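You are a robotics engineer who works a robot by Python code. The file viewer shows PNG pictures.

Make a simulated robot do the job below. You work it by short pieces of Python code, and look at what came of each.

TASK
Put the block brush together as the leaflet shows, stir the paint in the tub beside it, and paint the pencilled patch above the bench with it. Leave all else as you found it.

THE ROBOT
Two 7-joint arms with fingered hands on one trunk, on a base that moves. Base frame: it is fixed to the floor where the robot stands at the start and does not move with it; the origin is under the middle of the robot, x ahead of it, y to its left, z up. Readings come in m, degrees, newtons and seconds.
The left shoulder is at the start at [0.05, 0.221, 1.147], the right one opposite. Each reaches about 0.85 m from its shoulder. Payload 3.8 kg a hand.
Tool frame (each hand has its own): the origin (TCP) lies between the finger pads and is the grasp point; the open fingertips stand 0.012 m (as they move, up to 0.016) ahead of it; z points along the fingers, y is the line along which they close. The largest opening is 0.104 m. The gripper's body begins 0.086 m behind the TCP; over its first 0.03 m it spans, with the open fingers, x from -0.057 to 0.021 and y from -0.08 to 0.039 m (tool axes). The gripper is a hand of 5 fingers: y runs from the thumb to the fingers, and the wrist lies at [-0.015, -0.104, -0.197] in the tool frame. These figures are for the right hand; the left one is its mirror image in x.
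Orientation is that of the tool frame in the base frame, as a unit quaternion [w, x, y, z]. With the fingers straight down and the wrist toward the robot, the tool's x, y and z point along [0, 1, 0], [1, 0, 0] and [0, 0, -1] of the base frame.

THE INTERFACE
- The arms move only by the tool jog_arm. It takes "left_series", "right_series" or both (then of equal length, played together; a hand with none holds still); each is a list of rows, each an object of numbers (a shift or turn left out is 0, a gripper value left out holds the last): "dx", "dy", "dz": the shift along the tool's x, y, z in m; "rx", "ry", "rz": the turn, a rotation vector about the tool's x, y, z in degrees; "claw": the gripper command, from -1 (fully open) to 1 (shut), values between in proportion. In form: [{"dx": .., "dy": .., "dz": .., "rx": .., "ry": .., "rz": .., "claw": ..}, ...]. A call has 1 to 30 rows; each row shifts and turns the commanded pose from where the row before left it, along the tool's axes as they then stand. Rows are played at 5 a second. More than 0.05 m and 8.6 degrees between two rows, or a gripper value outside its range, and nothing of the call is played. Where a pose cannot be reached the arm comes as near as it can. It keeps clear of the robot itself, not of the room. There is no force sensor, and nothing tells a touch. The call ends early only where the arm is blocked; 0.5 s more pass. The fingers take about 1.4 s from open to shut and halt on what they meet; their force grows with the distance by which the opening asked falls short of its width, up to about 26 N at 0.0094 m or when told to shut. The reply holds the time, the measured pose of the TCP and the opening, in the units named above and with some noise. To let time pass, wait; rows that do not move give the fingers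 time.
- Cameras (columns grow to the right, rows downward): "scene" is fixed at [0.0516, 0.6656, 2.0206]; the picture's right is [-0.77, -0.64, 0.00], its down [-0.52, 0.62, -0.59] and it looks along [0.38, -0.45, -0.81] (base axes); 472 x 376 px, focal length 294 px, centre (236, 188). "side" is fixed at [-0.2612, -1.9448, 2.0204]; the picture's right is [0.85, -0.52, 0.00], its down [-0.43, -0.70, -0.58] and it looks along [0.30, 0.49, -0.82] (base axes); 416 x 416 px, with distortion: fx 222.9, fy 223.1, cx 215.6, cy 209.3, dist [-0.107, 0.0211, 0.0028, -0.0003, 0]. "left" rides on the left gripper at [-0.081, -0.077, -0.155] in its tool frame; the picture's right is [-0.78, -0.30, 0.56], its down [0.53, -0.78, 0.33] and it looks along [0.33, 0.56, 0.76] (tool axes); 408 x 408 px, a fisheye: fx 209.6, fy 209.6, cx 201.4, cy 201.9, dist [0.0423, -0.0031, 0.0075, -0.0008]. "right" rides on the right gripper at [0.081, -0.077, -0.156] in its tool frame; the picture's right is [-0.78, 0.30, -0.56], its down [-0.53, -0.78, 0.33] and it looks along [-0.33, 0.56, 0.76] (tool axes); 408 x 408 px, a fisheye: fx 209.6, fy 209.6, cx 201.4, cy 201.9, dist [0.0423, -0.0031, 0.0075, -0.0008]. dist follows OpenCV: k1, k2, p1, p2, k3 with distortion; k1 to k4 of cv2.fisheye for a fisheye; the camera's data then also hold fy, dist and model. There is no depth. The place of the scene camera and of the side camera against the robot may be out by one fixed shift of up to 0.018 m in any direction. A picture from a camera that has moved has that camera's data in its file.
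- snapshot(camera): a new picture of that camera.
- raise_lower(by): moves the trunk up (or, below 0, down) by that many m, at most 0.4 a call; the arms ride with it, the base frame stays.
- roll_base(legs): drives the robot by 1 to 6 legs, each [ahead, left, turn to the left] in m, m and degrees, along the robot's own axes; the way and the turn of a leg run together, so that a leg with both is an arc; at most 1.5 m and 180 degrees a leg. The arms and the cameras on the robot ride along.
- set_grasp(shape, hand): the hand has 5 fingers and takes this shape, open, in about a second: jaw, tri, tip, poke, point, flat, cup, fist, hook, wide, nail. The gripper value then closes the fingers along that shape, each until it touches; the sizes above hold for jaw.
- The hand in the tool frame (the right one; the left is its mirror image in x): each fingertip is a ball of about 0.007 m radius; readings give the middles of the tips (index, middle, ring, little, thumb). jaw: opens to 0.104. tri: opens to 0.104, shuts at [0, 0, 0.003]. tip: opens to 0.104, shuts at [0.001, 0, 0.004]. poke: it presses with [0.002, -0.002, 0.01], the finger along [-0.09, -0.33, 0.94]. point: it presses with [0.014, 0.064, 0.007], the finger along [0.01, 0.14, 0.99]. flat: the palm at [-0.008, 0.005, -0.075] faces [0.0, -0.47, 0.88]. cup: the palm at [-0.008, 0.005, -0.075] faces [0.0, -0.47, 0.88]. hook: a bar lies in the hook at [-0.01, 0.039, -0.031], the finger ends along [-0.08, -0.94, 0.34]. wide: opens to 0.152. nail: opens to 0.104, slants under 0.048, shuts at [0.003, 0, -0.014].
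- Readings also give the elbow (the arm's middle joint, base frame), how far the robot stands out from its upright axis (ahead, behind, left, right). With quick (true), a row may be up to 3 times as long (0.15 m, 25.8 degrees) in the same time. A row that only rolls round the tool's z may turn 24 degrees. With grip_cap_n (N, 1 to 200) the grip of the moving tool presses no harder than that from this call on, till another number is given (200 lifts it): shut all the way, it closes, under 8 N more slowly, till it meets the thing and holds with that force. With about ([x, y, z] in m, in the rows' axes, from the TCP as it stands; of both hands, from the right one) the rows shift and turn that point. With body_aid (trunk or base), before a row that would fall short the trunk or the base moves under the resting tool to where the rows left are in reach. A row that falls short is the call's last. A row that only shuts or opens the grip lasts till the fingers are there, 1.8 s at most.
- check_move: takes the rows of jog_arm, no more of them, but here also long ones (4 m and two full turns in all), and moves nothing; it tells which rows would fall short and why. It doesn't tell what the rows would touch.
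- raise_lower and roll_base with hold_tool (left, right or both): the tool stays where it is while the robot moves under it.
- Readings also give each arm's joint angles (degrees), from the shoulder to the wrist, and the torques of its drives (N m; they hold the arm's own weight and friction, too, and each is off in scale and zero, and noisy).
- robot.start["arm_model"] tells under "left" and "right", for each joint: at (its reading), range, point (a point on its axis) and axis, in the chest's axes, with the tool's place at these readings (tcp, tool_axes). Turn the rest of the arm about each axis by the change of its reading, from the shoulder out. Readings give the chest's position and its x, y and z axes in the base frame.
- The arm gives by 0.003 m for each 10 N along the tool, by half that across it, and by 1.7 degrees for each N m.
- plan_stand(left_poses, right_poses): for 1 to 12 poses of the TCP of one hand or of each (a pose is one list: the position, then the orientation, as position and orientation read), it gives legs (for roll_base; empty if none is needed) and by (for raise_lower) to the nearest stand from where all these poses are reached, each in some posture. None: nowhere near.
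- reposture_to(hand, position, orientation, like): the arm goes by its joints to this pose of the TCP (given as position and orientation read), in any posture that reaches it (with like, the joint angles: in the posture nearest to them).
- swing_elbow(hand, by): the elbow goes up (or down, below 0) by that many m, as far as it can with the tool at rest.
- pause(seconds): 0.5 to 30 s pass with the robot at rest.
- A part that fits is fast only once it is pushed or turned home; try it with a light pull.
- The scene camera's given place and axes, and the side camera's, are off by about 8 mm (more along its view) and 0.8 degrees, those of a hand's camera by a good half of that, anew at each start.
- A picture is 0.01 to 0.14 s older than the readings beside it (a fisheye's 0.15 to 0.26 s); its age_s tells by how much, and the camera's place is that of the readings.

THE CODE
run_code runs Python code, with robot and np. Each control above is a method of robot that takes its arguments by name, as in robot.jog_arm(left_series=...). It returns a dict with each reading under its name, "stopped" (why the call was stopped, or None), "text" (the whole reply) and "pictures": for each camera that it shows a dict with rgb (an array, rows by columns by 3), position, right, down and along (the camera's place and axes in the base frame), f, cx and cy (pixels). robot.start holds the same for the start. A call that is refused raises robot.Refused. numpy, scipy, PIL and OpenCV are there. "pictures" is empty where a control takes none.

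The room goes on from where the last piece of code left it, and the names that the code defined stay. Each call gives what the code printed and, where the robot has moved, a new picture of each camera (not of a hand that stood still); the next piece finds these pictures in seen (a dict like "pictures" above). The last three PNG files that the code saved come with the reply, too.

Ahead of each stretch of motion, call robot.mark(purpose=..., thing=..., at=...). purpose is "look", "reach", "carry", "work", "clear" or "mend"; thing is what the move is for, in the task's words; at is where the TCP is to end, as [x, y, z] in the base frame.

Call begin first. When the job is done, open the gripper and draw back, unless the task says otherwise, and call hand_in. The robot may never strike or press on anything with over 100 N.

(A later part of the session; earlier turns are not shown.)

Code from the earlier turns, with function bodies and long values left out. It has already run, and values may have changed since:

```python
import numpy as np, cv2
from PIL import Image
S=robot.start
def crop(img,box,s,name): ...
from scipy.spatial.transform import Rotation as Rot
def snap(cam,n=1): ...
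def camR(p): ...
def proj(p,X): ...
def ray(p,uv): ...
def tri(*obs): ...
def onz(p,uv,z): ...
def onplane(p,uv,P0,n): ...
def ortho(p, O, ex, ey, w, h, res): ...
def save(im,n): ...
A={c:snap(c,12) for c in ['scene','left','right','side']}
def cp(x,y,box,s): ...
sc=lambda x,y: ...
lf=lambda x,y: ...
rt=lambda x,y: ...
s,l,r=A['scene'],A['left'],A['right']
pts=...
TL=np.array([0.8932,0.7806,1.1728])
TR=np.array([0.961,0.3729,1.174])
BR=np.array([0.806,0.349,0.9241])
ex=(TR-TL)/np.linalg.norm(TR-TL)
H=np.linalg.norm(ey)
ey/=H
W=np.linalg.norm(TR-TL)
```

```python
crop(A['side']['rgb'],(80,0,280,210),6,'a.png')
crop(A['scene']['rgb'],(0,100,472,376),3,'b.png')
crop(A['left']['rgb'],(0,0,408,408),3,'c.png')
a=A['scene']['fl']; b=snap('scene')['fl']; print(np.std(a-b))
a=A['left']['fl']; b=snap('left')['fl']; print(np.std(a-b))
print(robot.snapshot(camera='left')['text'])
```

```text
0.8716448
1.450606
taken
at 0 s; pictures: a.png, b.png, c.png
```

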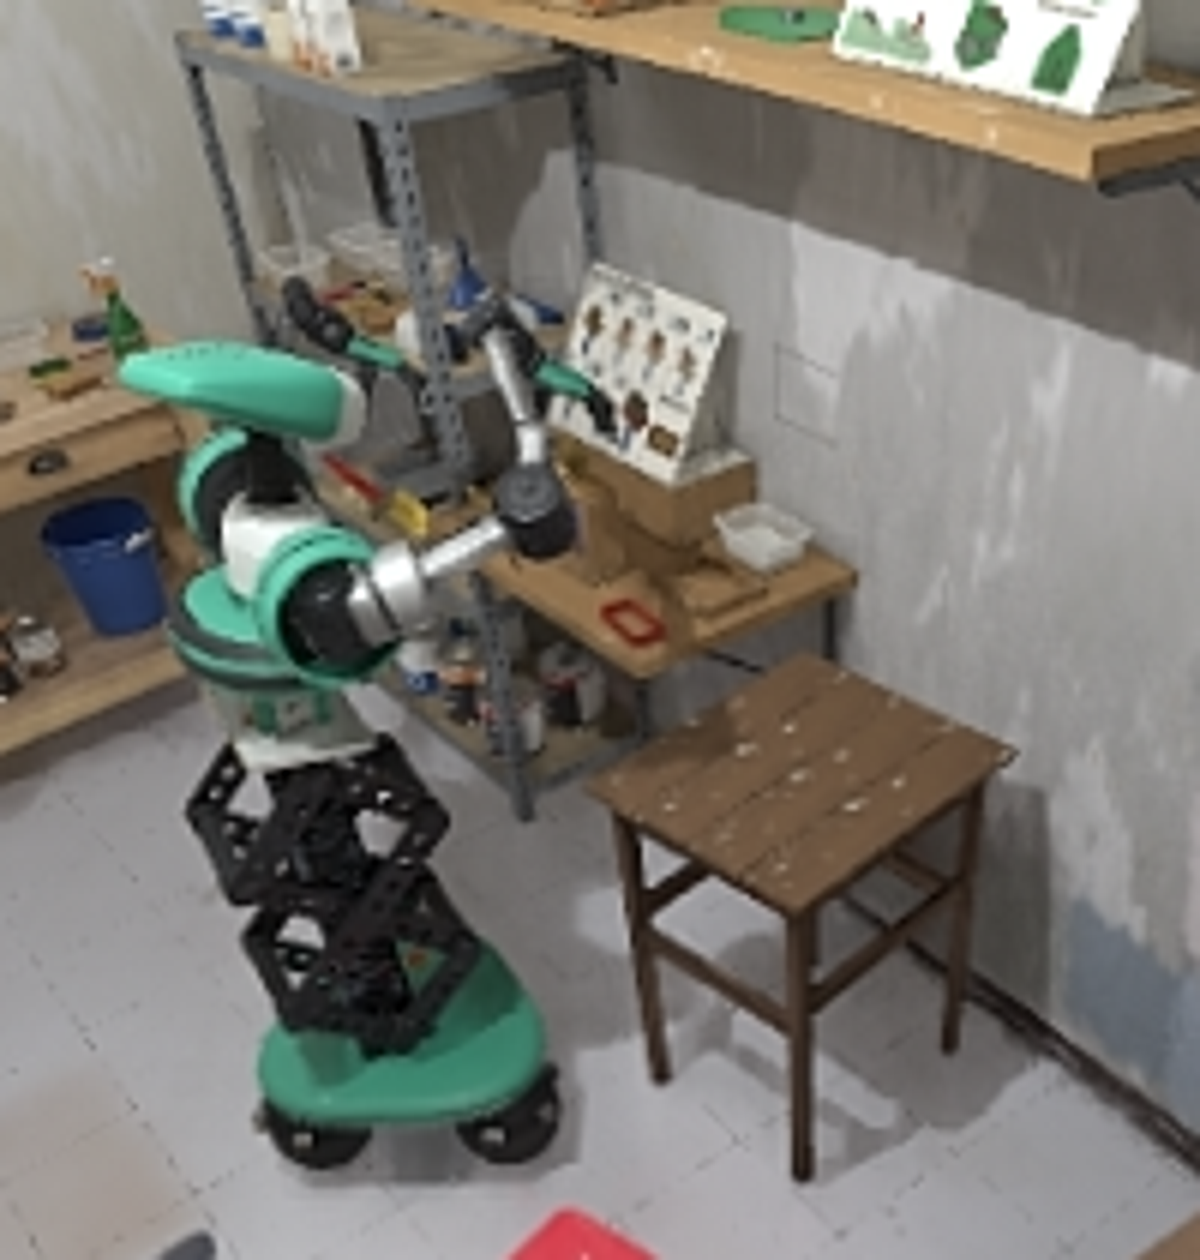

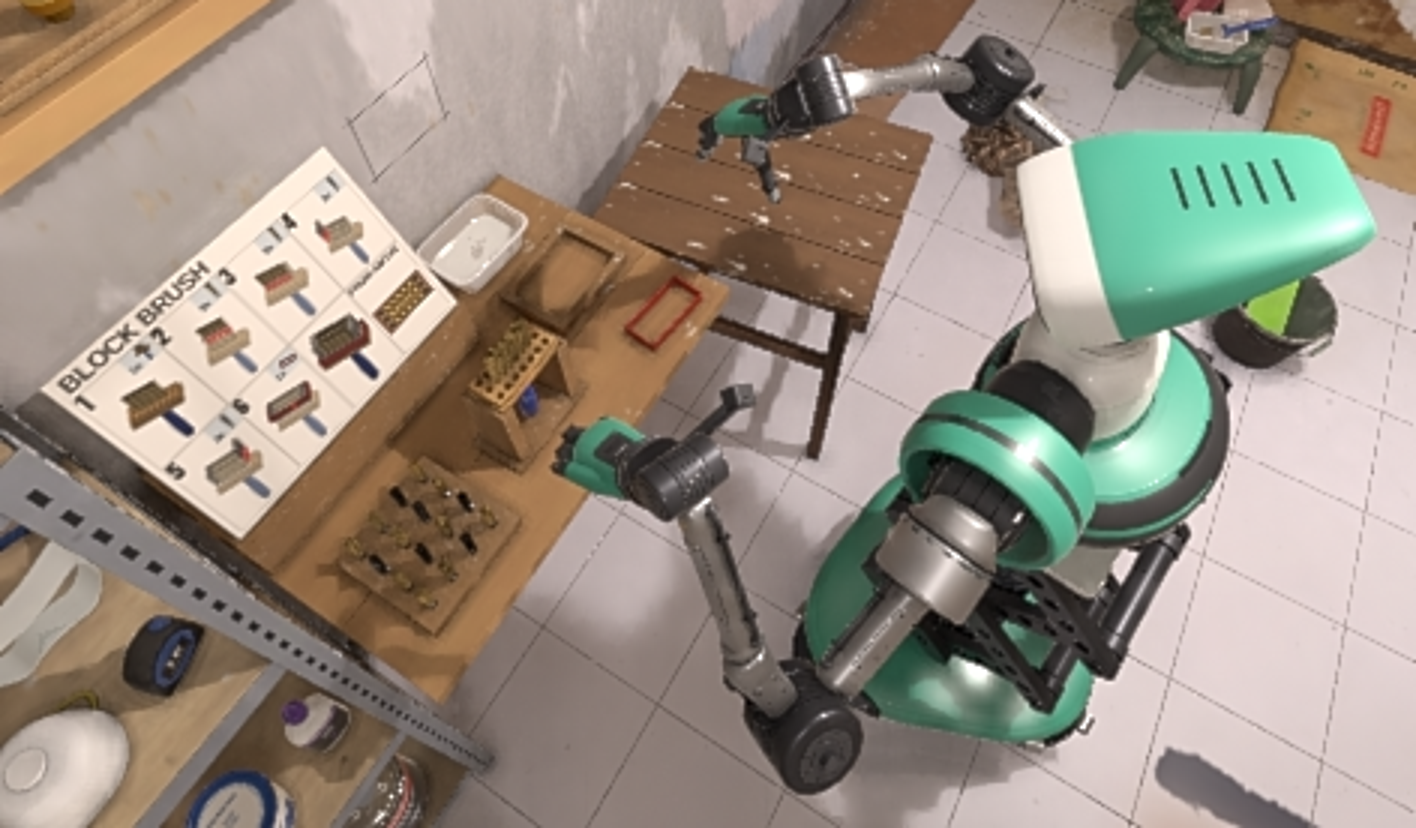

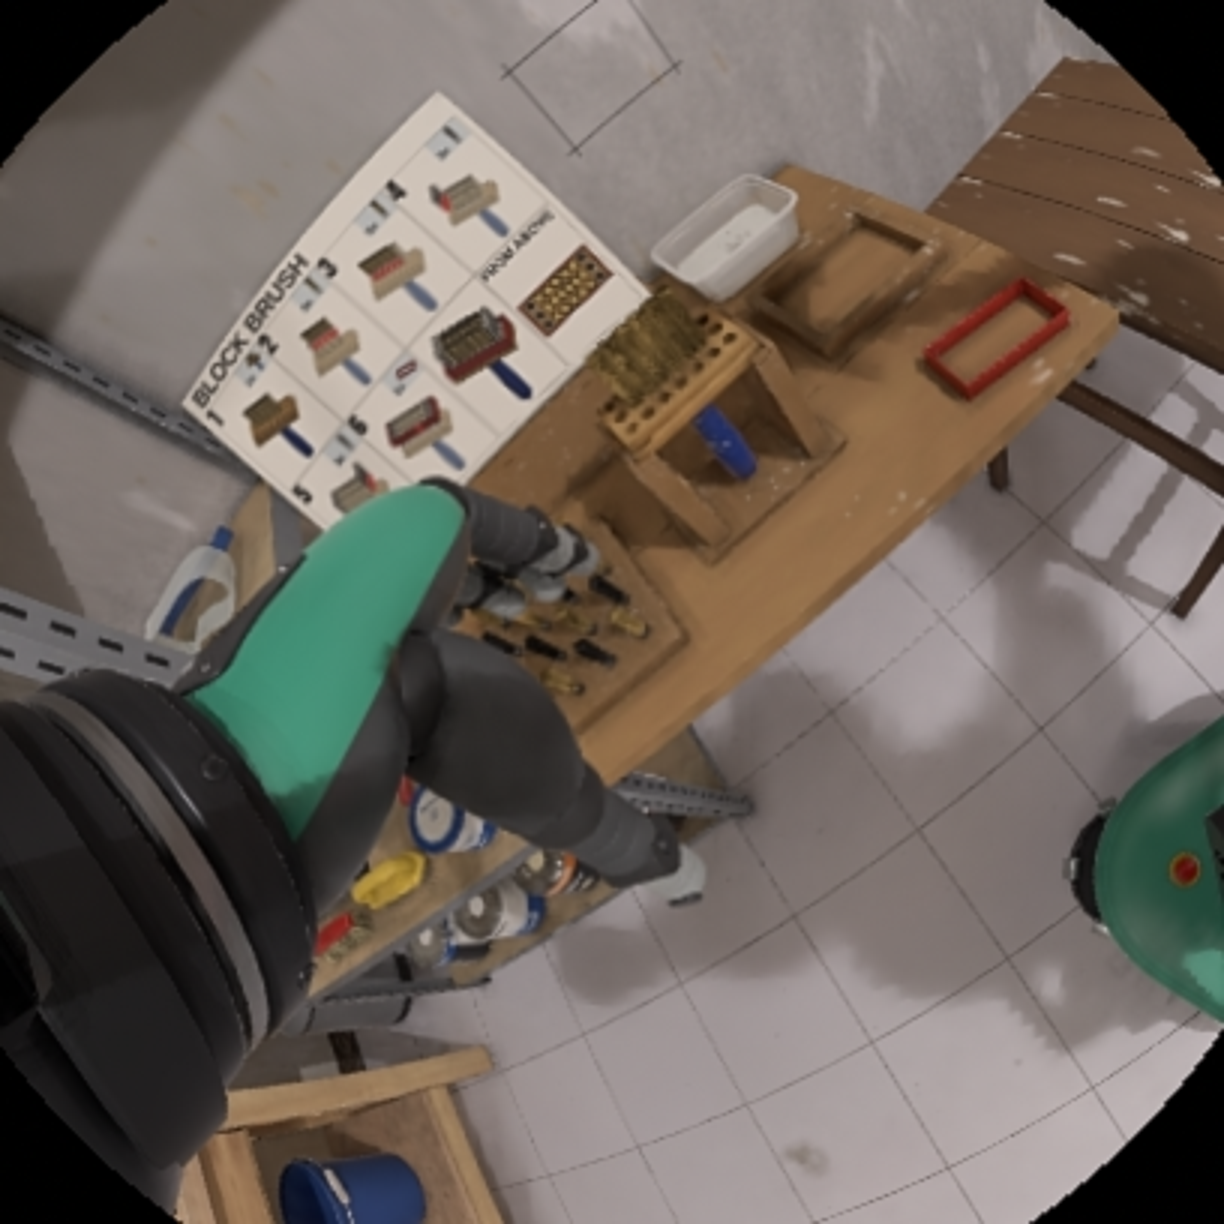

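```python
sd=A['side']; SD=lambda x,y:cp(x,y,(80,0),6); S3=lambda x,y:cp(x,y,(0,100),3); L3=lambda x,y:cp(x,y,(0,0),3)
print('rack foot',tri((s,S3(487,766)),(l,L3(748,805)),(sd,SD(527,818))))
print('rack foot z0',onz(s,S3(487,766),0),onz(l,L3(748,805),0))
print('table leg foot',tri((s,S3(815,455)),(l,L3(1182,613)),(sd,SD(659,1080))))
print('bench leg foot',onz(l,L3(1000,490),0),onz(sd,SD(643,737),0))
print('table corner',tri((s,S3(867,318)),(sd,SD(584,786))))
print('table corner2',tri((s,S3(935,133)),(sd,SD(793,912))))
# shelf edge: scene line & side line
def line_from(pa,uva,pb,uvb):
    n1=np.cross(ray(pa,uva[0]),ray(pa,uva[1])); n2=np.cross(ray(pb,uvb[0]),ray(pb,uvb[1]))
    return [onplane(pa,uv,pb['position'],n2) for uv in uva]
print('shelf lower front edge',line_from(s,[S3(0,192),S3(272,0)],sd,[SD(560,45),SD(1090,182)]))
print('rack post',line_from(s,[S3(20,455),S3(487,760)],sd,[SD(410,130),SD(530,810)]))
AM=S['arm_model']
def fk(hand,q,full=False):
    m=AM[hand]; R=np.eye(3); t=np.zeros(3); pts=[];axs=[]
    for i in range(7):
        p=np.array(m['point'][i]); a=np.array(m['axis'][i]); a=a/np.linalg.norm(a)
        pts.append(R@p+t); axs.append(R@a)
        Ri=Rot.from_rotvec(a*np.radians(q[i]-m['at'][i])).as_matrix()
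        t=t+R@(p-Ri@p); R=R@Ri
    T=R@np.array(m['tcp'])+t; Rt=R@np.array(m['tool_axes']).T
    return (T,Rt,np.array(pts),np.array(axs)) if full else (T,Rt)
for h in ('left','right'):
    T,Rt,pts,axs=fk(h,S[h+'_joint angles'],True)
    C=np.array(S['chest axes']).T; c0=np.array(S['chest position'])
    print(h,C@T+c0,S[h+'_position']); print(pts@C.T+c0); print(np.linalg.norm(np.diff(pts,axis=0),axis=1))
    print((pts-T)@Rt)
```

```text
rack foot (array([0.56  , 0.771 , 0.0101]), [array([-2.1, -2.6]), array([0.5, 0.9]), array([-0.8,  0.4])])
rack foot z0 [0.5422 0.7727 0.    ] [0.5693 0.7749 0.    ]
table leg foot (array([ 0.4369, -0.1816,  0.0075]), [array([-1.6, -0.1]), array([ 1.2, -0.7]), array([-0.6,  0.3])])
bench leg foot [ 0.8717 -0.0335  0.    ] [0.9806 0.946  0.    ]
table corner (array([ 0.3846, -0.1574,  0.7176]), [array([-1.1, -1.2]), array([-0.8,  0.5])])
table corner2 (array([ 0.5177, -0.6136,  0.7248]), [array([0.1, 0.1]), array([ 0.1, -0. ])])
shelf lower front edge [array([0.5983, 0.6716, 1.6213]), array([0.6265, 0.4635, 1.6245])]
rack post [array([0.6016, 0.7809, 1.4275]), array([ 0.5833,  0.7723, -0.1341])]
left [0.3544 0.4408 1.1163] [0.3561, 0.4414, 1.1175]
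[[0.0496 0.1526 1.1455]
 [0.0496 0.2216 1.1456]
 [0.0493 0.3011 1.1085]
 [0.067  0.4961 1.0431]
 [0.1323 0.5023 1.1301]
 [0.2503 0.4561 1.3137]
 [0.2833 0.4561 1.2697]]
[0.069  0.0877 0.2065 0.1091 0.223  0.0549]
[[-0.2883 -0.3047 -0.0281]
 [-0.2193 -0.3047 -0.0283]
 [-0.1398 -0.3051  0.0086]
 [ 0.0554 -0.2873  0.0737]
 [ 0.0614 -0.2221 -0.0135]
 [ 0.0149 -0.1044 -0.1972]
 [ 0.015  -0.0714 -0.1533]]
right [0.5118 0.0536 1.1632] [0.5125, 0.0528, 1.1638]
[[ 0.0496 -0.1515  1.1455]
 [ 0.0496 -0.2206  1.1455]
 [ 0.1338 -0.2369  1.1631]
 [ 0.3331 -0.2485  1.2163]
 [ 0.3761 -0.1614  1.2661]
 [ 0.4074  0.0382  1.3604]
 [ 0.4405  0.0383  1.3165]]
[0.0691 0.0876 0.2066 0.1091 0.223  0.0549]
[[-0.2051 -0.4622  0.0173]
 [-0.2742 -0.4622  0.0171]
 [-0.2906 -0.378  -0.0005]
 [-0.302  -0.1787 -0.0538]
 [-0.2148 -0.1358 -0.1033]
 [-0.015  -0.1044 -0.1972]
 [-0.0151 -0.0714 -0.1534]]
at 0 s; pictures: none, as the robot has not moved
```

```python
from scipy.optimize import least_squares
def Rz(d): return Rot.from_euler('z',d,degrees=True).as_matrix()
RD=np.array([[0,1,0],[1,0,0],[0,0,-1.]])  # columns: tool axes, fingers down
def q2R(q): return Rot.from_quat([q[1],q[2],q[3],q[0]]).as_matrix()
def R2q(R):
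    x,y,z,w=Rot.from_matrix(R).as_quat(); return [float(w),float(x),float(y),float(z)]
def ik(hand,T,R,C,c0,q0,wm=0.002):
    rng=np.array(AM[hand]['range']); mid=rng.mean(1); half=(rng[:,1]-rng[:,0])/2
    Tc=C.T@(np.asarray(T)-c0); Rc=C.T@R
    def f(q):
        t,r=fk(hand,q)
        return np.r_[(t-Tc)*10,Rot.from_matrix(r@Rc.T).as_rotvec()*2,wm*((q-mid)/half)**3*10]
    o=least_squares(f,np.clip(q0,rng[:,0]+.1,rng[:,1]-.1),bounds=(rng[:,0],rng[:,1]),x_scale=50,max_nfev=60)
    e=f(o.x); return o.x,np.linalg.norm(e[:3])/10,np.degrees(np.linalg.norm(e[3:6])/2),np.min(half-np.abs(o.x-mid))
TH=8.8; U=Rz(TH)[:,0]; V=Rz(TH)[:,1]; Z=np.array([0,0,1.]); B0=np.array([0.640,0.377,0])
def W_(u,v,z): return B0+u*U+v*V+z*Z
def Bc(X): d=np.asarray(X)-B0; return np.stack([d@U,d@V,d@Z],-1)
for k,v in pts.items() if isinstance(pts,dict) else []: pass
C0=np.array(S['chest axes']).T; c00=np.array(S['chest position'])
tray=[onz(s,sc(*p),0.84) for p in [(712,952),(588,862),(703,740),(815,817)]]
print(Bc(np.array(tray)))
import itertools,time
t0=time.time()
for du,dv,dz in [(-0.48,0,0),(-0.48,0,0.1),(-0.44,0,0.1),(-0.44,-0.05,0.1),(-0.48,0,0.18),(-0.44,-0.05,0.18),(-0.52,0.05,0.1)]:
    b=W_(du,dv,0); C=Rz(TH)@C0; c0=b+Rz(TH)@c00+dz*Z
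    out=[]
    for (u,v,z) in [(0.08,0.27,0.87),(-0.05,0.14,0.87),(0,0.2,1.1),(0.017,-0.05,1.1),(-0.017,0.05,1.02)]:
        q,ep,er,mg=ik('left',W_(u,v,z),Rz(TH)@RD,C,c0,S['left_joint angles']); out.append((round(ep*1000,1),round(mg),round(q[3])))
    for (u,v,z) in [(-0.07,-0.25,0.83),(0,0,1.06)]:
        q,ep,er,mg=ik('right',W_(u,v,z),Rz(TH)@RD,C,c0,S['right_joint angles']); out.append((round(ep*1000,1),round(mg),round(q[3])))
    print(du,dv,dz,out)
print(time.time()-t0)
```

```text
[[-0.0573  0.2873  0.84  ]
 [ 0.0761  0.2856  0.84  ]
 [ 0.0674  0.159   0.84  ]
 [-0.0569  0.1621  0.84  ]]
-0.48 0 0 [(np.float64(0.0), 37, 107), (np.float64(0.0), 9, 135), (np.float64(0.0), 23, 121), (np.float64(0.0), 30, 97), (np.float64(0.0), 3, 122), (np.float64(0.0), 7, 137), (np.float64(0.0), 33, 111)]
-0.48 0 0.1 [(np.float64(0.0), 45, 99), (np.float64(0.0), 18, 126), (np.float64(0.0), 17, 127), (np.float64(0.0), 33, 103), (np.float64(0.0), 21, 123), (np.float64(0.0), 1, 125), (np.float64(0.0), 29, 115)]
-0.44 0 0.1 [(np.float64(0.0), 36, 108), (np.float64(0.0), 11, 133), (np.float64(0.0), 8, 136), (np.float64(0.0), 31, 111), (np.float64(0.0), 13, 131), (np.float64(1.7), 0, 131), (np.float64(0.0), 22, 122)]
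-0.44 -0.05 0.1 [(np.float64(0.0), 38, 106), (np.float64(0.0), 9, 135), (np.float64(0.0), 9, 135), (np.float64(0.0), 26, 118), (np.float64(0.0), 8, 136), (np.float64(4.2), 0, 131), (np.float64(0.0), 29, 115)]
-0.48 0 0.18 [(np.float64(0.0), 55, 89), (np.float64(0.0), 29, 115), (np.float64(0.0), 16, 128), (np.float64(0.0), 33, 104), (np.float64(0.0), 24, 120), (np.float64(3.4), 0, 111), (np.float64(0.0), 31, 113)]
-0.44 -0.05 0.18 [(np.float64(0.0), 49, 95), (np.float64(0.0), 21, 123), (np.float64(0.0), 8, 136), (np.float64(0.0), 25, 119), (np.float64(0.0), 12, 132), (np.float64(9.1), 0, 117), (np.float64(0.0), 30, 114)]
-0.52 0.05 0.1 [(np.float64(0.0), 54, 90), (np.float64(0.0), 28, 116), (np.float64(0.0), 14, 117), (np.float64(0.0), 30, 86), (np.float64(0.0), 34, 110), (np.float64(0.0), 11, 116), (np.float64(0.0), 32, 112)]
11.788791418075562
at 0 s; pictures: none, as the robot has not moved
```

```python
CAM={}
for h in ('left','right'):
    p=S['pictures'][h]; Rt=q2R(S[h+'_orientation']); 
    CAM[h]=(Rt.T@(p['position']-np.array(S[h+'_position'])),Rt.T@camR(p)); print(CAM[h])
ps=[robot.snapshot(camera='left') for i in range(4)]
print([q['pictures']['left']['position'] for q in ps],[q['pictures']['left']['along'] for q in ps], ps[0].keys())
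CAM={'left':(np.array([-0.081,-0.077,-0.155]),CAM['left'][1]),'right':(np.array([0.081,-0.077,-0.156]),CAM['right'][1])}
def vcam(h,T,R):
    p=dict(S['pictures'][h]); p['position']=T+R@CAM[h][0]; M=R@CAM[h][1]; p['right'],p['down'],p['along']=M.T; return p
HS=np.array([[-0.015,-0.104,-0.197,0.05],[-0.015,-0.071,-0.153,0.04],[-0.017,-0.03,-0.105,0.042],[-0.017,0.01,-0.075,0.04],[-0.017,0.05,-0.03,0.035],[0.006,0.06,0.003,0.01],[-0.03,0.06,0,0.015],[0,-0.05,-0.04,0.02],[0,-0.06,0,0.01],[0.081,-0.077,-0.156,0.028],[0.04,-0.075,-0.155,0.02]])
def spheres(h,T,R):
    c=HS[:,:3]*([-1,1,1] if h=='left' else 1); return T+c@R.T,HS[:,3]
def boxd(P,lo,hi): 
    d=np.maximum(np.maximum(lo-P,P-hi),0); return np.linalg.norm(d,axis=-1)
def envd(c,rad):
    b=Bc(c); d=b[:,2]-0.845
    d=np.minimum(d,boxd(b,np.array([-0.035,-0.07,0.8]),np.array([0.035,0.07,1.03])))
    d=np.minimum(d,boxd(b,np.array([0.145,-0.07,0.8]),np.array([0.4,0.4,0.925])))
    for k in range(6): d=np.minimum(d,boxd(b,np.array([0.16+k*0.026,-0.055,0.8]),np.array([0.4,0.4,0.924+(k+1)*0.042])))
    d=np.minimum(d,boxd(b,np.array([0.2,-0.28,0.8]),np.array([0.34,-0.09,0.89])))
    d=np.minimum(d,0.365-b[:,0])
    return (d-rad).min()
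Lc=np.concatenate([spheres('left',W_(u,-0.05,z),Rz(TH)@RD)[0] for u in(-0.017,0.017) for z in (1.02,1.1)]); Lr=np.tile(HS[:,3],4)
res=[]
for cu in (-0.03,0.0,0.02):
 for cv_,cz in ((-0.16,1.08),(-0.19,1.10),(-0.22,1.12),(-0.19,1.06)):
  for yaw in range(0,121,10):
   for pit in range(-20,61,10):
    for rol in range(-40,41,10):
     R=Rz(TH+yaw)@Rot.from_euler('yx',[-pit,rol],degrees=True).as_matrix()@RD
     T=W_(cu,cv_,cz)-R@CAM['right'][0]; p=vcam('right',T,R)
     uv=proj(p,np.array([W_(u,v,z) for u in(-0.03,0.03) for v in(-0.06,0.06) for z in(0.97,1.06)]))
     if uv.min()<10 or np.hypot(*(uv-202).T).max()>215 or uv[:,1].max()>330: continue
     if np.any((uv[:,0]>185)&(uv[:,1]>155)) or np.any((uv[:,0]>155)&(uv[:,1]>270)): continue
     c,rad=spheres('right',T,R); e=envd(c,rad); dl=(np.linalg.norm(c[:,None]-Lc[None],axis=2)-rad[:,None]-Lr[None]).min()
     if e>0.025 and dl>0.045: res.append((np.degrees(Rot.from_matrix(R@(Rz(TH)@RD).T).magnitude()),cu,cv_,cz,yaw,pit,rol,round(e,3),round(dl,3),T,R))
res.sort(key=lambda a:a[0]); print(len(res))
b=W_(-0.55,0.03,0); C=Rz(TH)@C0; c0=b+Rz(TH)@c00
seen_=set()
for a in res:
    if a[1:4] in seen_: continue
    seen_.add(a[1:4]); q,ep,er,mg=ik('right',a[-2],a[-1],C,c0,S['right_joint angles'])
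    print(np.round(a[:9],3),Bc(a[-2]),np.round(q),round(ep,4),round(mg))
```

```text
(array([-0.0806, -0.0764, -0.1568]), array([[-0.777 ,  0.5341,  0.3332],
       [-0.2971, -0.7778,  0.554 ],
       [ 0.555 ,  0.3315,  0.763 ]]))
(array([ 0.0815, -0.0769, -0.155 ]), array([[-0.7776, -0.5342, -0.3316],
       [ 0.2962, -0.7765,  0.5561],
       [-0.5546,  0.3342,  0.762 ]]))
[array([0.2795, 0.3606, 1.2741]), array([0.2795, 0.3606, 1.2741]), array([0.2795, 0.3606, 1.2741]), array([0.2795, 0.3606, 1.2741])] [array([ 0.5551,  0.3343, -0.7617]), array([ 0.5551,  0.3343, -0.7617]), array([ 0.5551,  0.3343, -0.7617]), array([ 0.5551,  0.3343, -0.7617])] dict_keys(['stopped', 'text', 'taken', 'pictures'])
50
[ 47.098  -0.03   -0.22    1.12   20.    -10.     40.      0.05    0.053] [ 0.0003 -0.1608  0.94  ] [  53.   44.  -29.   82.  -87.   80. -172.] 0.0001 0
[49.628  0.    -0.22   1.12  30.     0.    40.     0.059  0.065] [ 0.0476 -0.1484  0.9484] [  58.   41.  -33.   78.  -90.   74. -172.] 0.0125 0
[ 52.595   0.02   -0.22    1.12   30.    -10.     40.      0.053   0.076] [ 0.0396 -0.1564  0.94  ] [  63.   39.  -36.   73.  -90.   83. -172.] 0.0184 0
[54.289 -0.03  -0.19   1.06  40.    10.    40.     0.028  0.064] [ 0.0308 -0.1023  0.9005] [  52.   44.  -39.   88.  -90.   59. -172.] 0.0169 0
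[55.982  0.    -0.19   1.1   40.     0.    40.     0.029  0.047] [ 0.0344 -0.1112  0.9284] [  59.   39.  -38.   80.  -90.   75. -172.] 0.0205 0
at 0 s; pictures: none, as the robot has not moved
```

```python
res=[]
for cu in (-0.03,0.0,0.02):
 for cv_,cz in ((-0.19,1.08),(-0.21,1.09),(-0.23,1.11),(-0.21,1.05),(-0.23,1.08)):
  for yaw in range(-40,41,10):
   for pit in range(-20,61,10):
    for rol in range(20,91,10):
     R=Rz(TH+yaw)@Rot.from_euler('yx',[-pit,rol],degrees=True).as_matrix()@RD
     T=W_(cu,cv_,cz)-R@CAM['right'][0]; p=vcam('right',T,R)
     uv=proj(p,np.array([W_(u,v,z) for u in(-0.03,0.03) for v in(-0.06,0.06) for z in(0.97,1.06)]))
     if uv.min()<10 or np.hypot(*(uv-202).T).max()>215 or uv[:,1].max()>330: continue
     if np.any((uv[:,0]>190)&(uv[:,1]>155)) or np.any((uv[:,0]>160)&(uv[:,1]>270)): continue
     c,rad=spheres('right',T,R); e=envd(c,rad); dl=(np.linalg.norm(c[:,None]-Lc[None],axis=2)-rad[:,None]-Lr[None]).min()
     if e>0.02 and dl>0.045: res.append((np.degrees(Rot.from_matrix(R@(Rz(TH)@RD).T).magnitude()),cu,cv_,cz,yaw,pit,rol,round(e,3),round(dl,3),T,R))
res.sort(key=lambda a:a[0]); print(len(res))
out=[]
for a in res:
    q,ep,er,mg=ik('right',a[-2],a[-1],C,c0,[60,40,-40,80,-90,75,-150])
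    if ep<0.001 and mg>5: out.append((a,q,mg))
for a,q,mg in out[:40]: print(np.round(a[:9],3),Bc(a[-2]),np.round(q),round(mg))
```

```text
151
[ 52.671  -0.03   -0.23    1.11   10.    -10.     50.      0.048   0.067] [ 0.0048 -0.1468  0.9406] [  48.   48.  -30.   86.  -81.   68. -164.] 8
[ 53.612  -0.03   -0.23    1.11    0.    -20.     50.      0.041   0.067] [-0.011  -0.1496  0.9368] [  49.   52.  -33.   89.  -79.   68. -157.] 15
[ 56.049  -0.03   -0.23    1.11   10.    -20.     50.      0.036   0.067] [-0.0252 -0.1475  0.9368] [  51.   49.  -34.   84.  -76.   76. -166.] 6
[ 60.751  -0.03   -0.21    1.09    0.    -10.     60.      0.035   0.065] [ 0.0187 -0.1059  0.9364] [  40.   45.  -27.   91.  -84.   55. -154.] 18
[60.751 -0.03  -0.21   1.09  10.     0.    60.     0.034  0.059] [ 0.0294 -0.1035  0.9419] [  40.   41.  -24.   89.  -84.   55. -160.] 12
[ 60.751  -0.03   -0.23    1.11    0.    -10.     60.      0.049   0.063] [ 0.0187 -0.1259  0.9564] [  41.   46.  -24.   91.  -82.   58. -154.] 18
[60.751 -0.03  -0.23   1.11  10.     0.    60.     0.054  0.054] [ 0.0294 -0.1235  0.9619] [  41.   42.  -21.   89.  -83.   59. -160.] 12
[ 60.751   0.     -0.23    1.11    0.    -10.     60.      0.053   0.069] [ 0.0487 -0.1259  0.9564] [  47.   42.  -27.   82.  -82.   60. -157.] 15
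[60.751  0.    -0.23   1.11  10.     0.    60.     0.049  0.063] [ 0.0594 -0.1235  0.9619] [  47.   39.  -24.   80.  -83.   60. -163.] 9
[ 61.995  -0.03   -0.21    1.09  -10.    -20.     60.      0.028   0.065] [ 0.0077 -0.1057  0.9334] [  40.   48.  -29.   93.  -83.   54. -148.] 24
[ 61.995  -0.03   -0.23    1.11  -10.    -20.     60.      0.043   0.067] [ 0.0077 -0.1257  0.9534] [  41.   49.  -26.   93.  -81.   58. -148.] 24
[ 61.995   0.     -0.23    1.11  -10.    -20.     60.      0.053   0.072] [ 0.0377 -0.1257  0.9534] [  47.   45.  -30.   85.  -81.   59. -151.] 21
[61.995 -0.03  -0.21   1.09  20.    10.    60.     0.03   0.047] [ 0.039  -0.0987  0.9497] [  40.   37.  -20.   87.  -85.   56. -167.] 5
[ 62.337  -0.03   -0.23    1.11   10.    -10.     60.      0.022   0.054] [-0.0001 -0.119   0.9564] [  43.   42.  -22.   86.  -79.   69. -162.] 10
[ 62.337  -0.03   -0.23    1.08   10.    -10.     60.      0.022   0.08 ] [-0.0001 -0.119   0.9264] [  40.   40.  -21.   84.  -80.   68. -166.] 6
[ 62.337   0.     -0.21    1.09   10.    -10.     60.      0.035   0.059] [ 0.0299 -0.099   0.9364] [  48.   37.  -27.   78.  -81.   67. -166.] 6
[ 62.337   0.     -0.23    1.11   10.    -10.     60.      0.046   0.054] [ 0.0299 -0.119   0.9564] [  49.   38.  -25.   77.  -79.   70. -166.] 6
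[62.483 -0.03  -0.23   1.11  20.    20.    60.     0.05   0.062] [ 0.0664 -0.1272  0.9797] [  39.   40.  -19.   89.  -86.   48. -163.] 9
[ 62.95    0.     -0.21    1.09    0.    -20.     60.      0.029   0.067] [ 0.019  -0.1007  0.9334] [  48.   39.  -29.   80.  -79.   67. -160.] 12
[ 62.95    0.     -0.23    1.11    0.    -20.     60.      0.038   0.062] [ 0.019  -0.1207  0.9534] [  49.   41.  -28.   80.  -78.   70. -160.] 12
[ 62.95    0.     -0.23    1.08    0.    -20.     60.      0.027   0.087] [ 0.019  -0.1207  0.9234] [  46.   39.  -27.   78.  -79.   69. -163.] 9
[ 62.95    0.02   -0.21    1.09    0.    -20.     60.      0.034   0.069] [ 0.039  -0.1007  0.9334] [  52.   37.  -31.   73.  -79.   68. -163.] 9
[ 62.95    0.02   -0.23    1.11    0.    -20.     60.      0.052   0.063] [ 0.039  -0.1207  0.9534] [  53.   39.  -30.   73.  -78.   71. -162.] 10
[70.    -0.03  -0.23   1.11   0.     0.    70.     0.031  0.047] [ 0.047  -0.1111  0.9805] [  36.   41.  -20.   93.  -85.   47. -150.] 22
[70.    -0.03  -0.23   1.08   0.     0.    70.     0.031  0.065] [ 0.047  -0.1111  0.9505] [  33.   38.  -18.   91.  -85.   47. -155.] 17
[ 70.372  -0.03   -0.23    1.11  -10.    -10.     70.      0.031   0.048] [ 0.0404 -0.1112  0.9768] [  36.   44.  -22.   95.  -84.   46. -145.] 27
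[ 70.372  -0.03   -0.23    1.08  -10.    -10.     70.      0.031   0.069] [ 0.0404 -0.1112  0.9468] [  33.   41.  -20.   92.  -85.   46. -150.] 22
[70.372 -0.03  -0.23   1.08  10.    10.    70.     0.03   0.06 ] [ 0.0533 -0.1096  0.9559] [  33.   35.  -15.   89.  -85.   48. -159.] 13
[ 70.62   -0.03   -0.23    1.08    0.    -10.     70.      0.031   0.055] [ 0.0187 -0.1008  0.9468] [  34.   35.  -15.   89.  -82.   59. -158.] 14
[70.62  -0.03  -0.23   1.08  10.     0.    70.     0.03   0.048] [ 0.0252 -0.0995  0.9505] [  34.   33.  -14.   87.  -83.   60. -162.] 10
[ 70.62    0.     -0.23    1.08    0.    -10.     70.      0.031   0.061] [ 0.0487 -0.1008  0.9468] [  41.   33.  -18.   80.  -82.   60. -161.] 11
[70.62   0.    -0.23   1.08  10.     0.    70.     0.026  0.057] [ 0.0552 -0.0995  0.9505] [  41.   31.  -16.   78.  -82.   61. -165.] 7
[70.62   0.02  -0.23   1.11  10.     0.    70.     0.026  0.05 ] [ 0.0752 -0.0995  0.9805] [  48.   31.  -19.   74.  -82.   62. -164.] 8
[ 70.62    0.02   -0.23    1.08    0.    -10.     70.      0.021   0.07 ] [ 0.0687 -0.1008  0.9468] [  45.   31.  -19.   74.  -82.   61. -164.] 8
[ 71.354  -0.03   -0.23    1.08  -10.    -20.     70.      0.029   0.061] [ 0.0121 -0.1006  0.9447] [  33.   37.  -16.   90.  -82.   59. -154.] 18
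[ 71.354   0.     -0.23    1.08  -10.    -20.     70.      0.03    0.064] [ 0.0421 -0.1006  0.9447] [  40.   35.  -19.   82.  -82.   60. -157.] 15
[ 71.354   0.02   -0.23    1.11  -10.    -20.     70.      0.028   0.05 ] [ 0.0621 -0.1006  0.9747] [  47.   35.  -22.   78.  -81.   61. -155.] 17
[ 71.354   0.02   -0.23    1.08  -10.    -20.     70.      0.024   0.072] [ 0.0621 -0.1006  0.9447] [  44.   33.  -21.   75.  -81.   61. -159.] 13
[71.466 -0.03  -0.23   1.08  20.    20.    70.     0.028  0.054] [ 0.059  -0.1068  0.9628] [  33.   32.  -12.   88.  -85.   49. -164.] 8
[ 71.466  -0.03   -0.23    1.11  -20.    -20.     70.      0.029   0.049] [ 0.034  -0.1098  0.9747] [  36.   46.  -24.   96.  -84.   45. -141.] 31
at 0 s; pictures: none, as the robot has not moved
```

```python
from scipy.spatial.transform import Slerp
CMD={h:[np.array(S[h+'_position']),RD.copy()] for h in('left','right')}
CMD['left'][0]=np.array([0.3563,0.4415,1.1183]); CMD['right'][0]=np.array([0.5125,0.0532,1.1632])
LAST={'r':S}; LOG=[]
def cl(w): return float(np.clip(1-2*w/0.104,-1,1))
def mkrows(hand,poses):
    T,R=CMD[hand]; rows=[]
    for P in poses:
        d=R.T@(P[0]-T); rv=Rot.from_matrix(R.T@P[1]).as_rotvec(degrees=True)
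        row=dict(dx=float(d[0]),dy=float(d[1]),dz=float(d[2]),rx=float(rv[0]),ry=float(rv[1]),rz=float(rv[2]))
        if len(P)>2 and P[2] is not None: row['claw']=float(P[2])
        rows.append(row); T,R=P[0],P[1]
    return rows
def seg(T0,R0,T1,R1,n=None,claw=None,step=0.04,astep=7,ease=True,via=None):
    ang=np.degrees(Rot.from_matrix(R0.T@R1).magnitude())
    ctrl=[np.asarray(T0)]+([np.asarray(v) for v in via] if via is not None else [])+[np.asarray(T1)]
    tt=np.linspace(0,1,200); Pn=[np.outer(np.ones(200),c) for c in ctrl]
    while len(Pn)>1: Pn=[(1-tt)[:,None]*a+tt[:,None]*b for a,b in zip(Pn[:-1],Pn[1:])]
    Pn=Pn[0]; sl=np.r_[0,np.cumsum(np.linalg.norm(np.diff(Pn,axis=0),axis=1))]; L=sl[-1]
    if n is None: n=int(max(1,np.ceil(max(L/step,ang/astep)*(1.15 if ease else 1))))
    rv=Rot.from_matrix(R0.T@R1).as_rotvec(); out=[]
    for i in range(1,n+1):
        t=i/n; f=0.6*t+0.4*(3*t*t-2*t**3) if ease else t
        T=np.array([np.interp(f*L,sl,Pn[:,k]) for k in range(3)]) if L>1e-9 else np.asarray(T1)
        out.append([T,R0@Rot.from_rotvec(rv*f).as_matrix(),claw if i==1 else None])
    return out
def status(r,hands=('left','right')):
    print('t',r['time_s'],'stopped',r['stopped'],'chest',r['chest position'],'base',r['robot x, y, heading'])
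    for h in hands:
        T=np.array(r[h+'_position']); R=q2R(r[h+'_orientation'])
        print(h,'B',Bc(T),'err mm',np.round((Bc(T)-Bc(CMD[h][0]))*1000,1),'deg',np.round(Rot.from_matrix(R@CMD[h][1].T).as_rotvec(degrees=True),2),'w',r[h+'_gripper_width'],'q',r[h+'_joint angles'])
def play(left=None,right=None,show=True,**kw):
    a={}
    if left is not None and right is not None:
        n=max(len(left),len(right)); left=left+[[left[-1][0],left[-1][1],None]]*(n-len(left)); right=right+[[right[-1][0],right[-1][1],None]]*(n-len(right))
    if left is not None: a['left_series']=mkrows('left',left)
    if right is not None: a['right_series']=mkrows('right',right)
    r=robot.jog_arm(**a,**kw)
    for h,p in(('left',left),('right',right)):
        if p is not None: CMD[h]=[np.array(p[-1][0]),np.array(p[-1][1])]
    LAST['r']=r; LOG.append((dict((k,v) for k,v in r.items() if k!='pictures'),{h:[CMD[h][0].copy(),CMD[h][1].copy()] for h in CMD}))
    if show or r['stopped']: status(r,[h for h,p in(('left',left),('right',right)) if p is not None])
    if r['stopped']: print(r['text'])
    return r
def Rb(yaw=0,pit=0,rol=0): return Rz(TH+yaw)@Rot.from_euler('yx',[-pit,rol],degrees=True).as_matrix()@RD
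BASE=W_(-0.55,0.03,0); print(BASE)
def pre(T,R): return Rz(-TH)@(T-BASE),Rz(-TH)@R
TL_,RL_=pre(W_(-0.06,0.17,1.10),Rb()); TR_,RR_=pre(W_(0.02,-0.17,1.0),Rb(-10,-20,60))
pl=seg(*CMD['left'],TL_,RL_,n=11,claw=cl(0.028)); pr=seg(*CMD['right'],TR_,RR_,n=11)
print(TL_,TR_)
c=robot.check_move(left_series=mkrows('left',pl),right_series=mkrows('right',pr)); print(c['text'])
robot.mark(purpose='reach',thing='first light tuft in the tray',at=TL_.tolist())
r_=robot.set_grasp(shape='tri',hand='left'); print(r_['text'])
```

```text
[0.0919 0.3225 0.    ]
[0.49 0.14 1.1 ] [ 0.57 -0.2   1.  ]
every row is in reach
left fingertips at the last pose, as now bent (base frame): [[0.547, 0.133, 1.097], [0.548, 0.15, 1.096], [0.549, 0.167, 1.1], [0.546, 0.182, 1.119], [0.43, 0.139, 1.098]]
right fingertips at the last pose, as now bent (base frame): [[0.627, -0.187, 0.995], [0.626, -0.195, 0.979], [0.625, -0.206, 0.966], [0.626, -0.23, 0.963], [0.512, -0.206, 1.01]]
time_s: 0.9
left_position: [0.356, 0.4414, 1.1176]
left_orientation: [0.0, 0.707, 0.707, 0.001]
left_gripper_width: 0.1021
left_shape: tri
left_fingertips: [[-0.0092, 0.0569, 0.0027], [0.0093, 0.059, 0.0041], [0.0244, -0.007, -0.0526], [0.0362, -0.0091, -0.0553], [-0.0002, -0.0588, 0.0021]]
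left_joint angles: [7.6, 65.0, 51.8, 122.5, 78.9, -109.9, 12.8]
left_joint torques: [5.34, 16.38, 3.27, 0.58, -0.23, 0.96, -0.03]
left_elbow: [0.0669, 0.4947, 1.0474]
right_position: [0.5125, 0.0527, 1.1639]
right_orientation: [0.001, 0.707, 0.707, -0.001]
right_gripper_width: 0.1037
right_shape: jaw
right_fingertips: [[0.0062, 0.0583, 0.0025], [-0.0111, 0.0593, 0.0034], [-0.0277, 0.0594, 0.0], [-0.0435, 0.0562, -0.0189], [0.0005, -0.0587, 0.0016]]
right_joint angles: [109.9, 10.8, -67.3, 87.0, -116.5, 104.6, -112.2]
right_joint torques: [18.29, -0.08, 7.06, 0.75, -0.64, -0.43, -0.04]
right_elbow: [0.3314, -0.2505, 1.219]
trunk travel left (down, up): [-0.225, 0.231]
robot x, y, heading: [0.0005, 0.0017, -0.1]
stands out: [0.589, 0.316, 0.562, 0.319]
chest position: [0.0102, 0.0006, 1.1509]
chest axes: [[0.99, 0.0, -0.141], [0.0, 1.0, -0.0001], [0.141, 0.0001, 0.99]]
at 1 s; pictures: scene, side
```

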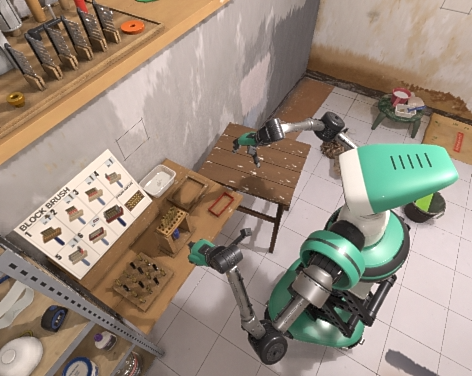

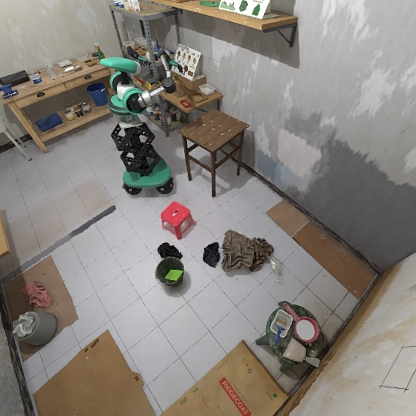

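```python
CMD['left'][0]=np.array(S['left_position']); CMD['right'][0]=np.array(S['right_position'])
pl=seg(*CMD['left'],TL_,RL_,n=11,claw=cl(0.028)); pr=seg(*CMD['right'],TR_,RR_,n=11)
r1=play(pl,pr); print(r1['left_fingertips'])
V1={c:snap(c,6) for c in('left','right')}
if not r1['stopped']:
    # one leg: an arc whose chord is the wanted shift
    robot.mark(purpose='reach',thing='first light tuft in the tray',at=W_(-0.06,0.17,1.10).tolist())
    r2=robot.roll_base(legs=[[float(BASE[0]),float(BASE[1]),TH]]); print(r2['text'])
```

```text
t 3.8 stopped None chest [0.0098, 0.0009, 1.1513] base [0.0005, 0.0017, -0.1]
left B [-0.1839 -0.2124  1.1016] err mm [ 0.6 -1.1  1.6] deg [ 0.08 -0.08  0.  ] w 0.027 q [-20.1, 137.1, 47.9, 117.4, 96.1, -60.4, 66.2]
right B [-0.1568 -0.5605  0.9992] err mm [ 0.7 -1.  -0.8] deg [ 0.05 -0.1  -0.18] w 0.1035 q [54.6, 58.8, -39.2, 87.6, -65.7, 56.8, -153.3]
[[-0.0093, 0.0212, 0.0042], [0.0095, 0.0193, 0.0039], [0.0247, -0.0068, -0.0547], [0.0375, -0.0084, -0.0622], [-0.0007, -0.0226, 0.0028]]
time_s: 6.4
left_position: [0.5317, 0.5462, 1.1001]
left_orientation: [0.0, 0.65, 0.76, -0.001]
left_gripper_width: 0.027
left_shape: tri
left_fingertips: [[-0.0093, 0.0212, 0.0042], [0.0095, 0.0193, 0.0039], [0.0247, -0.0068, -0.0547], [0.0375, -0.0084, -0.0622], [-0.0007, -0.0226, 0.0028]]
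left_joint angles: [-20.1, 137.1, 47.9, 117.4, 96.0, -60.4, 66.2]
left_joint torques: [10.84, 3.83, 4.49, -4.17, -0.67, 0.5, -0.08]
left_elbow: [0.1782, 0.761, 1.3408]
right_position: [0.6647, 0.2233, 0.9983]
right_orientation: [-0.451, 0.548, 0.659, 0.248]
right_gripper_width: 0.1035
right_shape: jaw
right_fingertips: [[0.0062, 0.0583, 0.0025], [-0.0111, 0.0593, 0.0034], [-0.0277, 0.0594, 0.0], [-0.0435, 0.0562, -0.0189], [0.0005, -0.0587, 0.0016]]
right_joint angles: [54.7, 58.8, -39.2, 87.6, -65.8, 56.8, -153.2]
right_joint torques: [16.35, 5.3, 7.59, 4.17, 0.37, -0.67, -0.1]
right_elbow: [0.3254, -0.0958, 1.0507]
trunk travel left (down, up): [-0.225, 0.231]
robot x, y, heading: [0.0693, 0.3323, 9.0]
stands out: [0.654, 0.375, 0.481, 0.533]
chest position: [0.0795, 0.3349, 1.1524]
chest axes: [[0.9781, 0.1526, -0.1413], [-0.1543, 0.988, -0.0011], [0.1394, 0.0229, 0.99]]
at 6 s; pictures: scene, right, left, side
```

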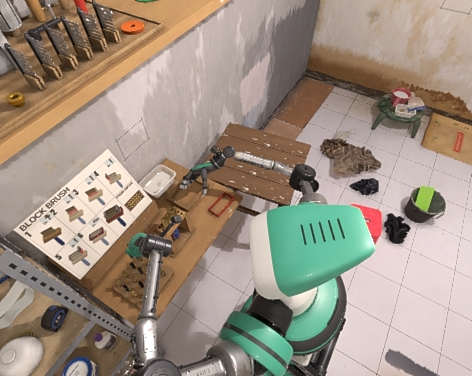

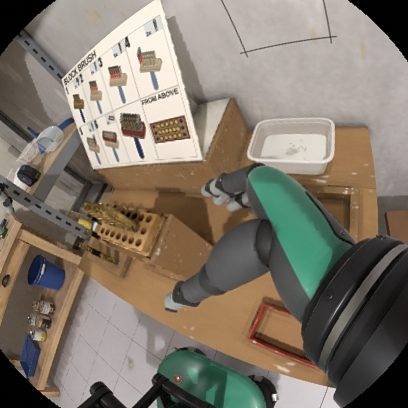

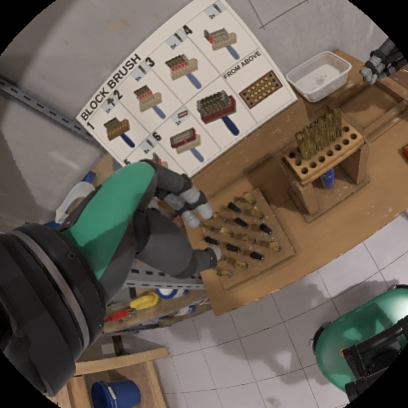

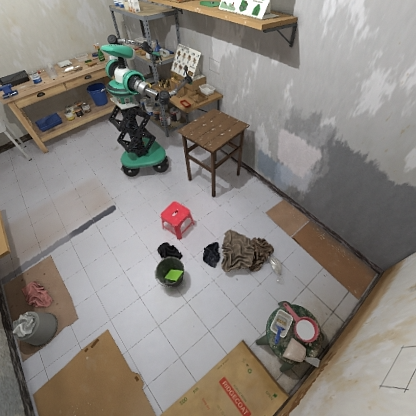

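```python
def sync(r,hands=('left','right')):
    for h in hands: CMD[h]=[np.array(r[h+'_position']),q2R(r[h+'_orientation'])]
sync(r2)
V2={c:snap(c,10) for c in('left','right')}
def zoom(p,box,s,name=None,marks=None,gain=1.0,grid=False,gamma=1.0):
    x0,y0,x1,y1=box
    M=np.array([[1/s,0,x0+0.5/s-0.5],[0,1/s,y0+0.5/s-0.5]])
    src=p['fl'] if 'fl' in p else p['rgb'].astype(np.float32)
    im=cv2.warpAffine(src,M,(int((x1-x0)*s),int((y1-y0)*s)),flags=cv2.INTER_CUBIC|cv2.WARP_INVERSE_MAP)
    im=(255*np.clip(im*gain/255,0,1)**gamma).astype(np.uint8).copy()
    if marks is not None:
        for m in marks:
            uv=np.asarray(m[0]).reshape(-1,2); col=m[1]; kind=m[2] if len(m)>2 else 'pt'
            q=(uv-[x0,y0]+0.5)*s-0.5
            if kind=='pt':
                for a in q: cv2.circle(im,(int(round(a[0]*16)),int(round(a[1]*16))),32,col,-1,cv2.LINE_AA,4)
            else: cv2.polylines(im,[np.round(q*16).astype(np.int32)],kind=='loop',col,1,cv2.LINE_AA,4)
    if name: save(im,name)
    return im
zoom(V2['left'],(190,170,310,300),10,'a.png',gain=1.4)
zoom(V2['left'],(270,95,380,225),10,'b.png',gain=1.4)
zoom(V2['right'],(70,185,190,285),11,'c.png',gain=1.3)
for h in V2: 
    p=V2[h]; T,R=CMD[h]; print(h,R.T@(p['position']-T), Bc(p['position']))
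```

```text
left [-0.08   -0.078  -0.1552] [-0.1587  0.1038  1.2555]
right [ 0.0824 -0.0777 -0.1563] [-0.0379 -0.2597  1.1562]
at 6 s; pictures: a.png, b.png, c.png
```

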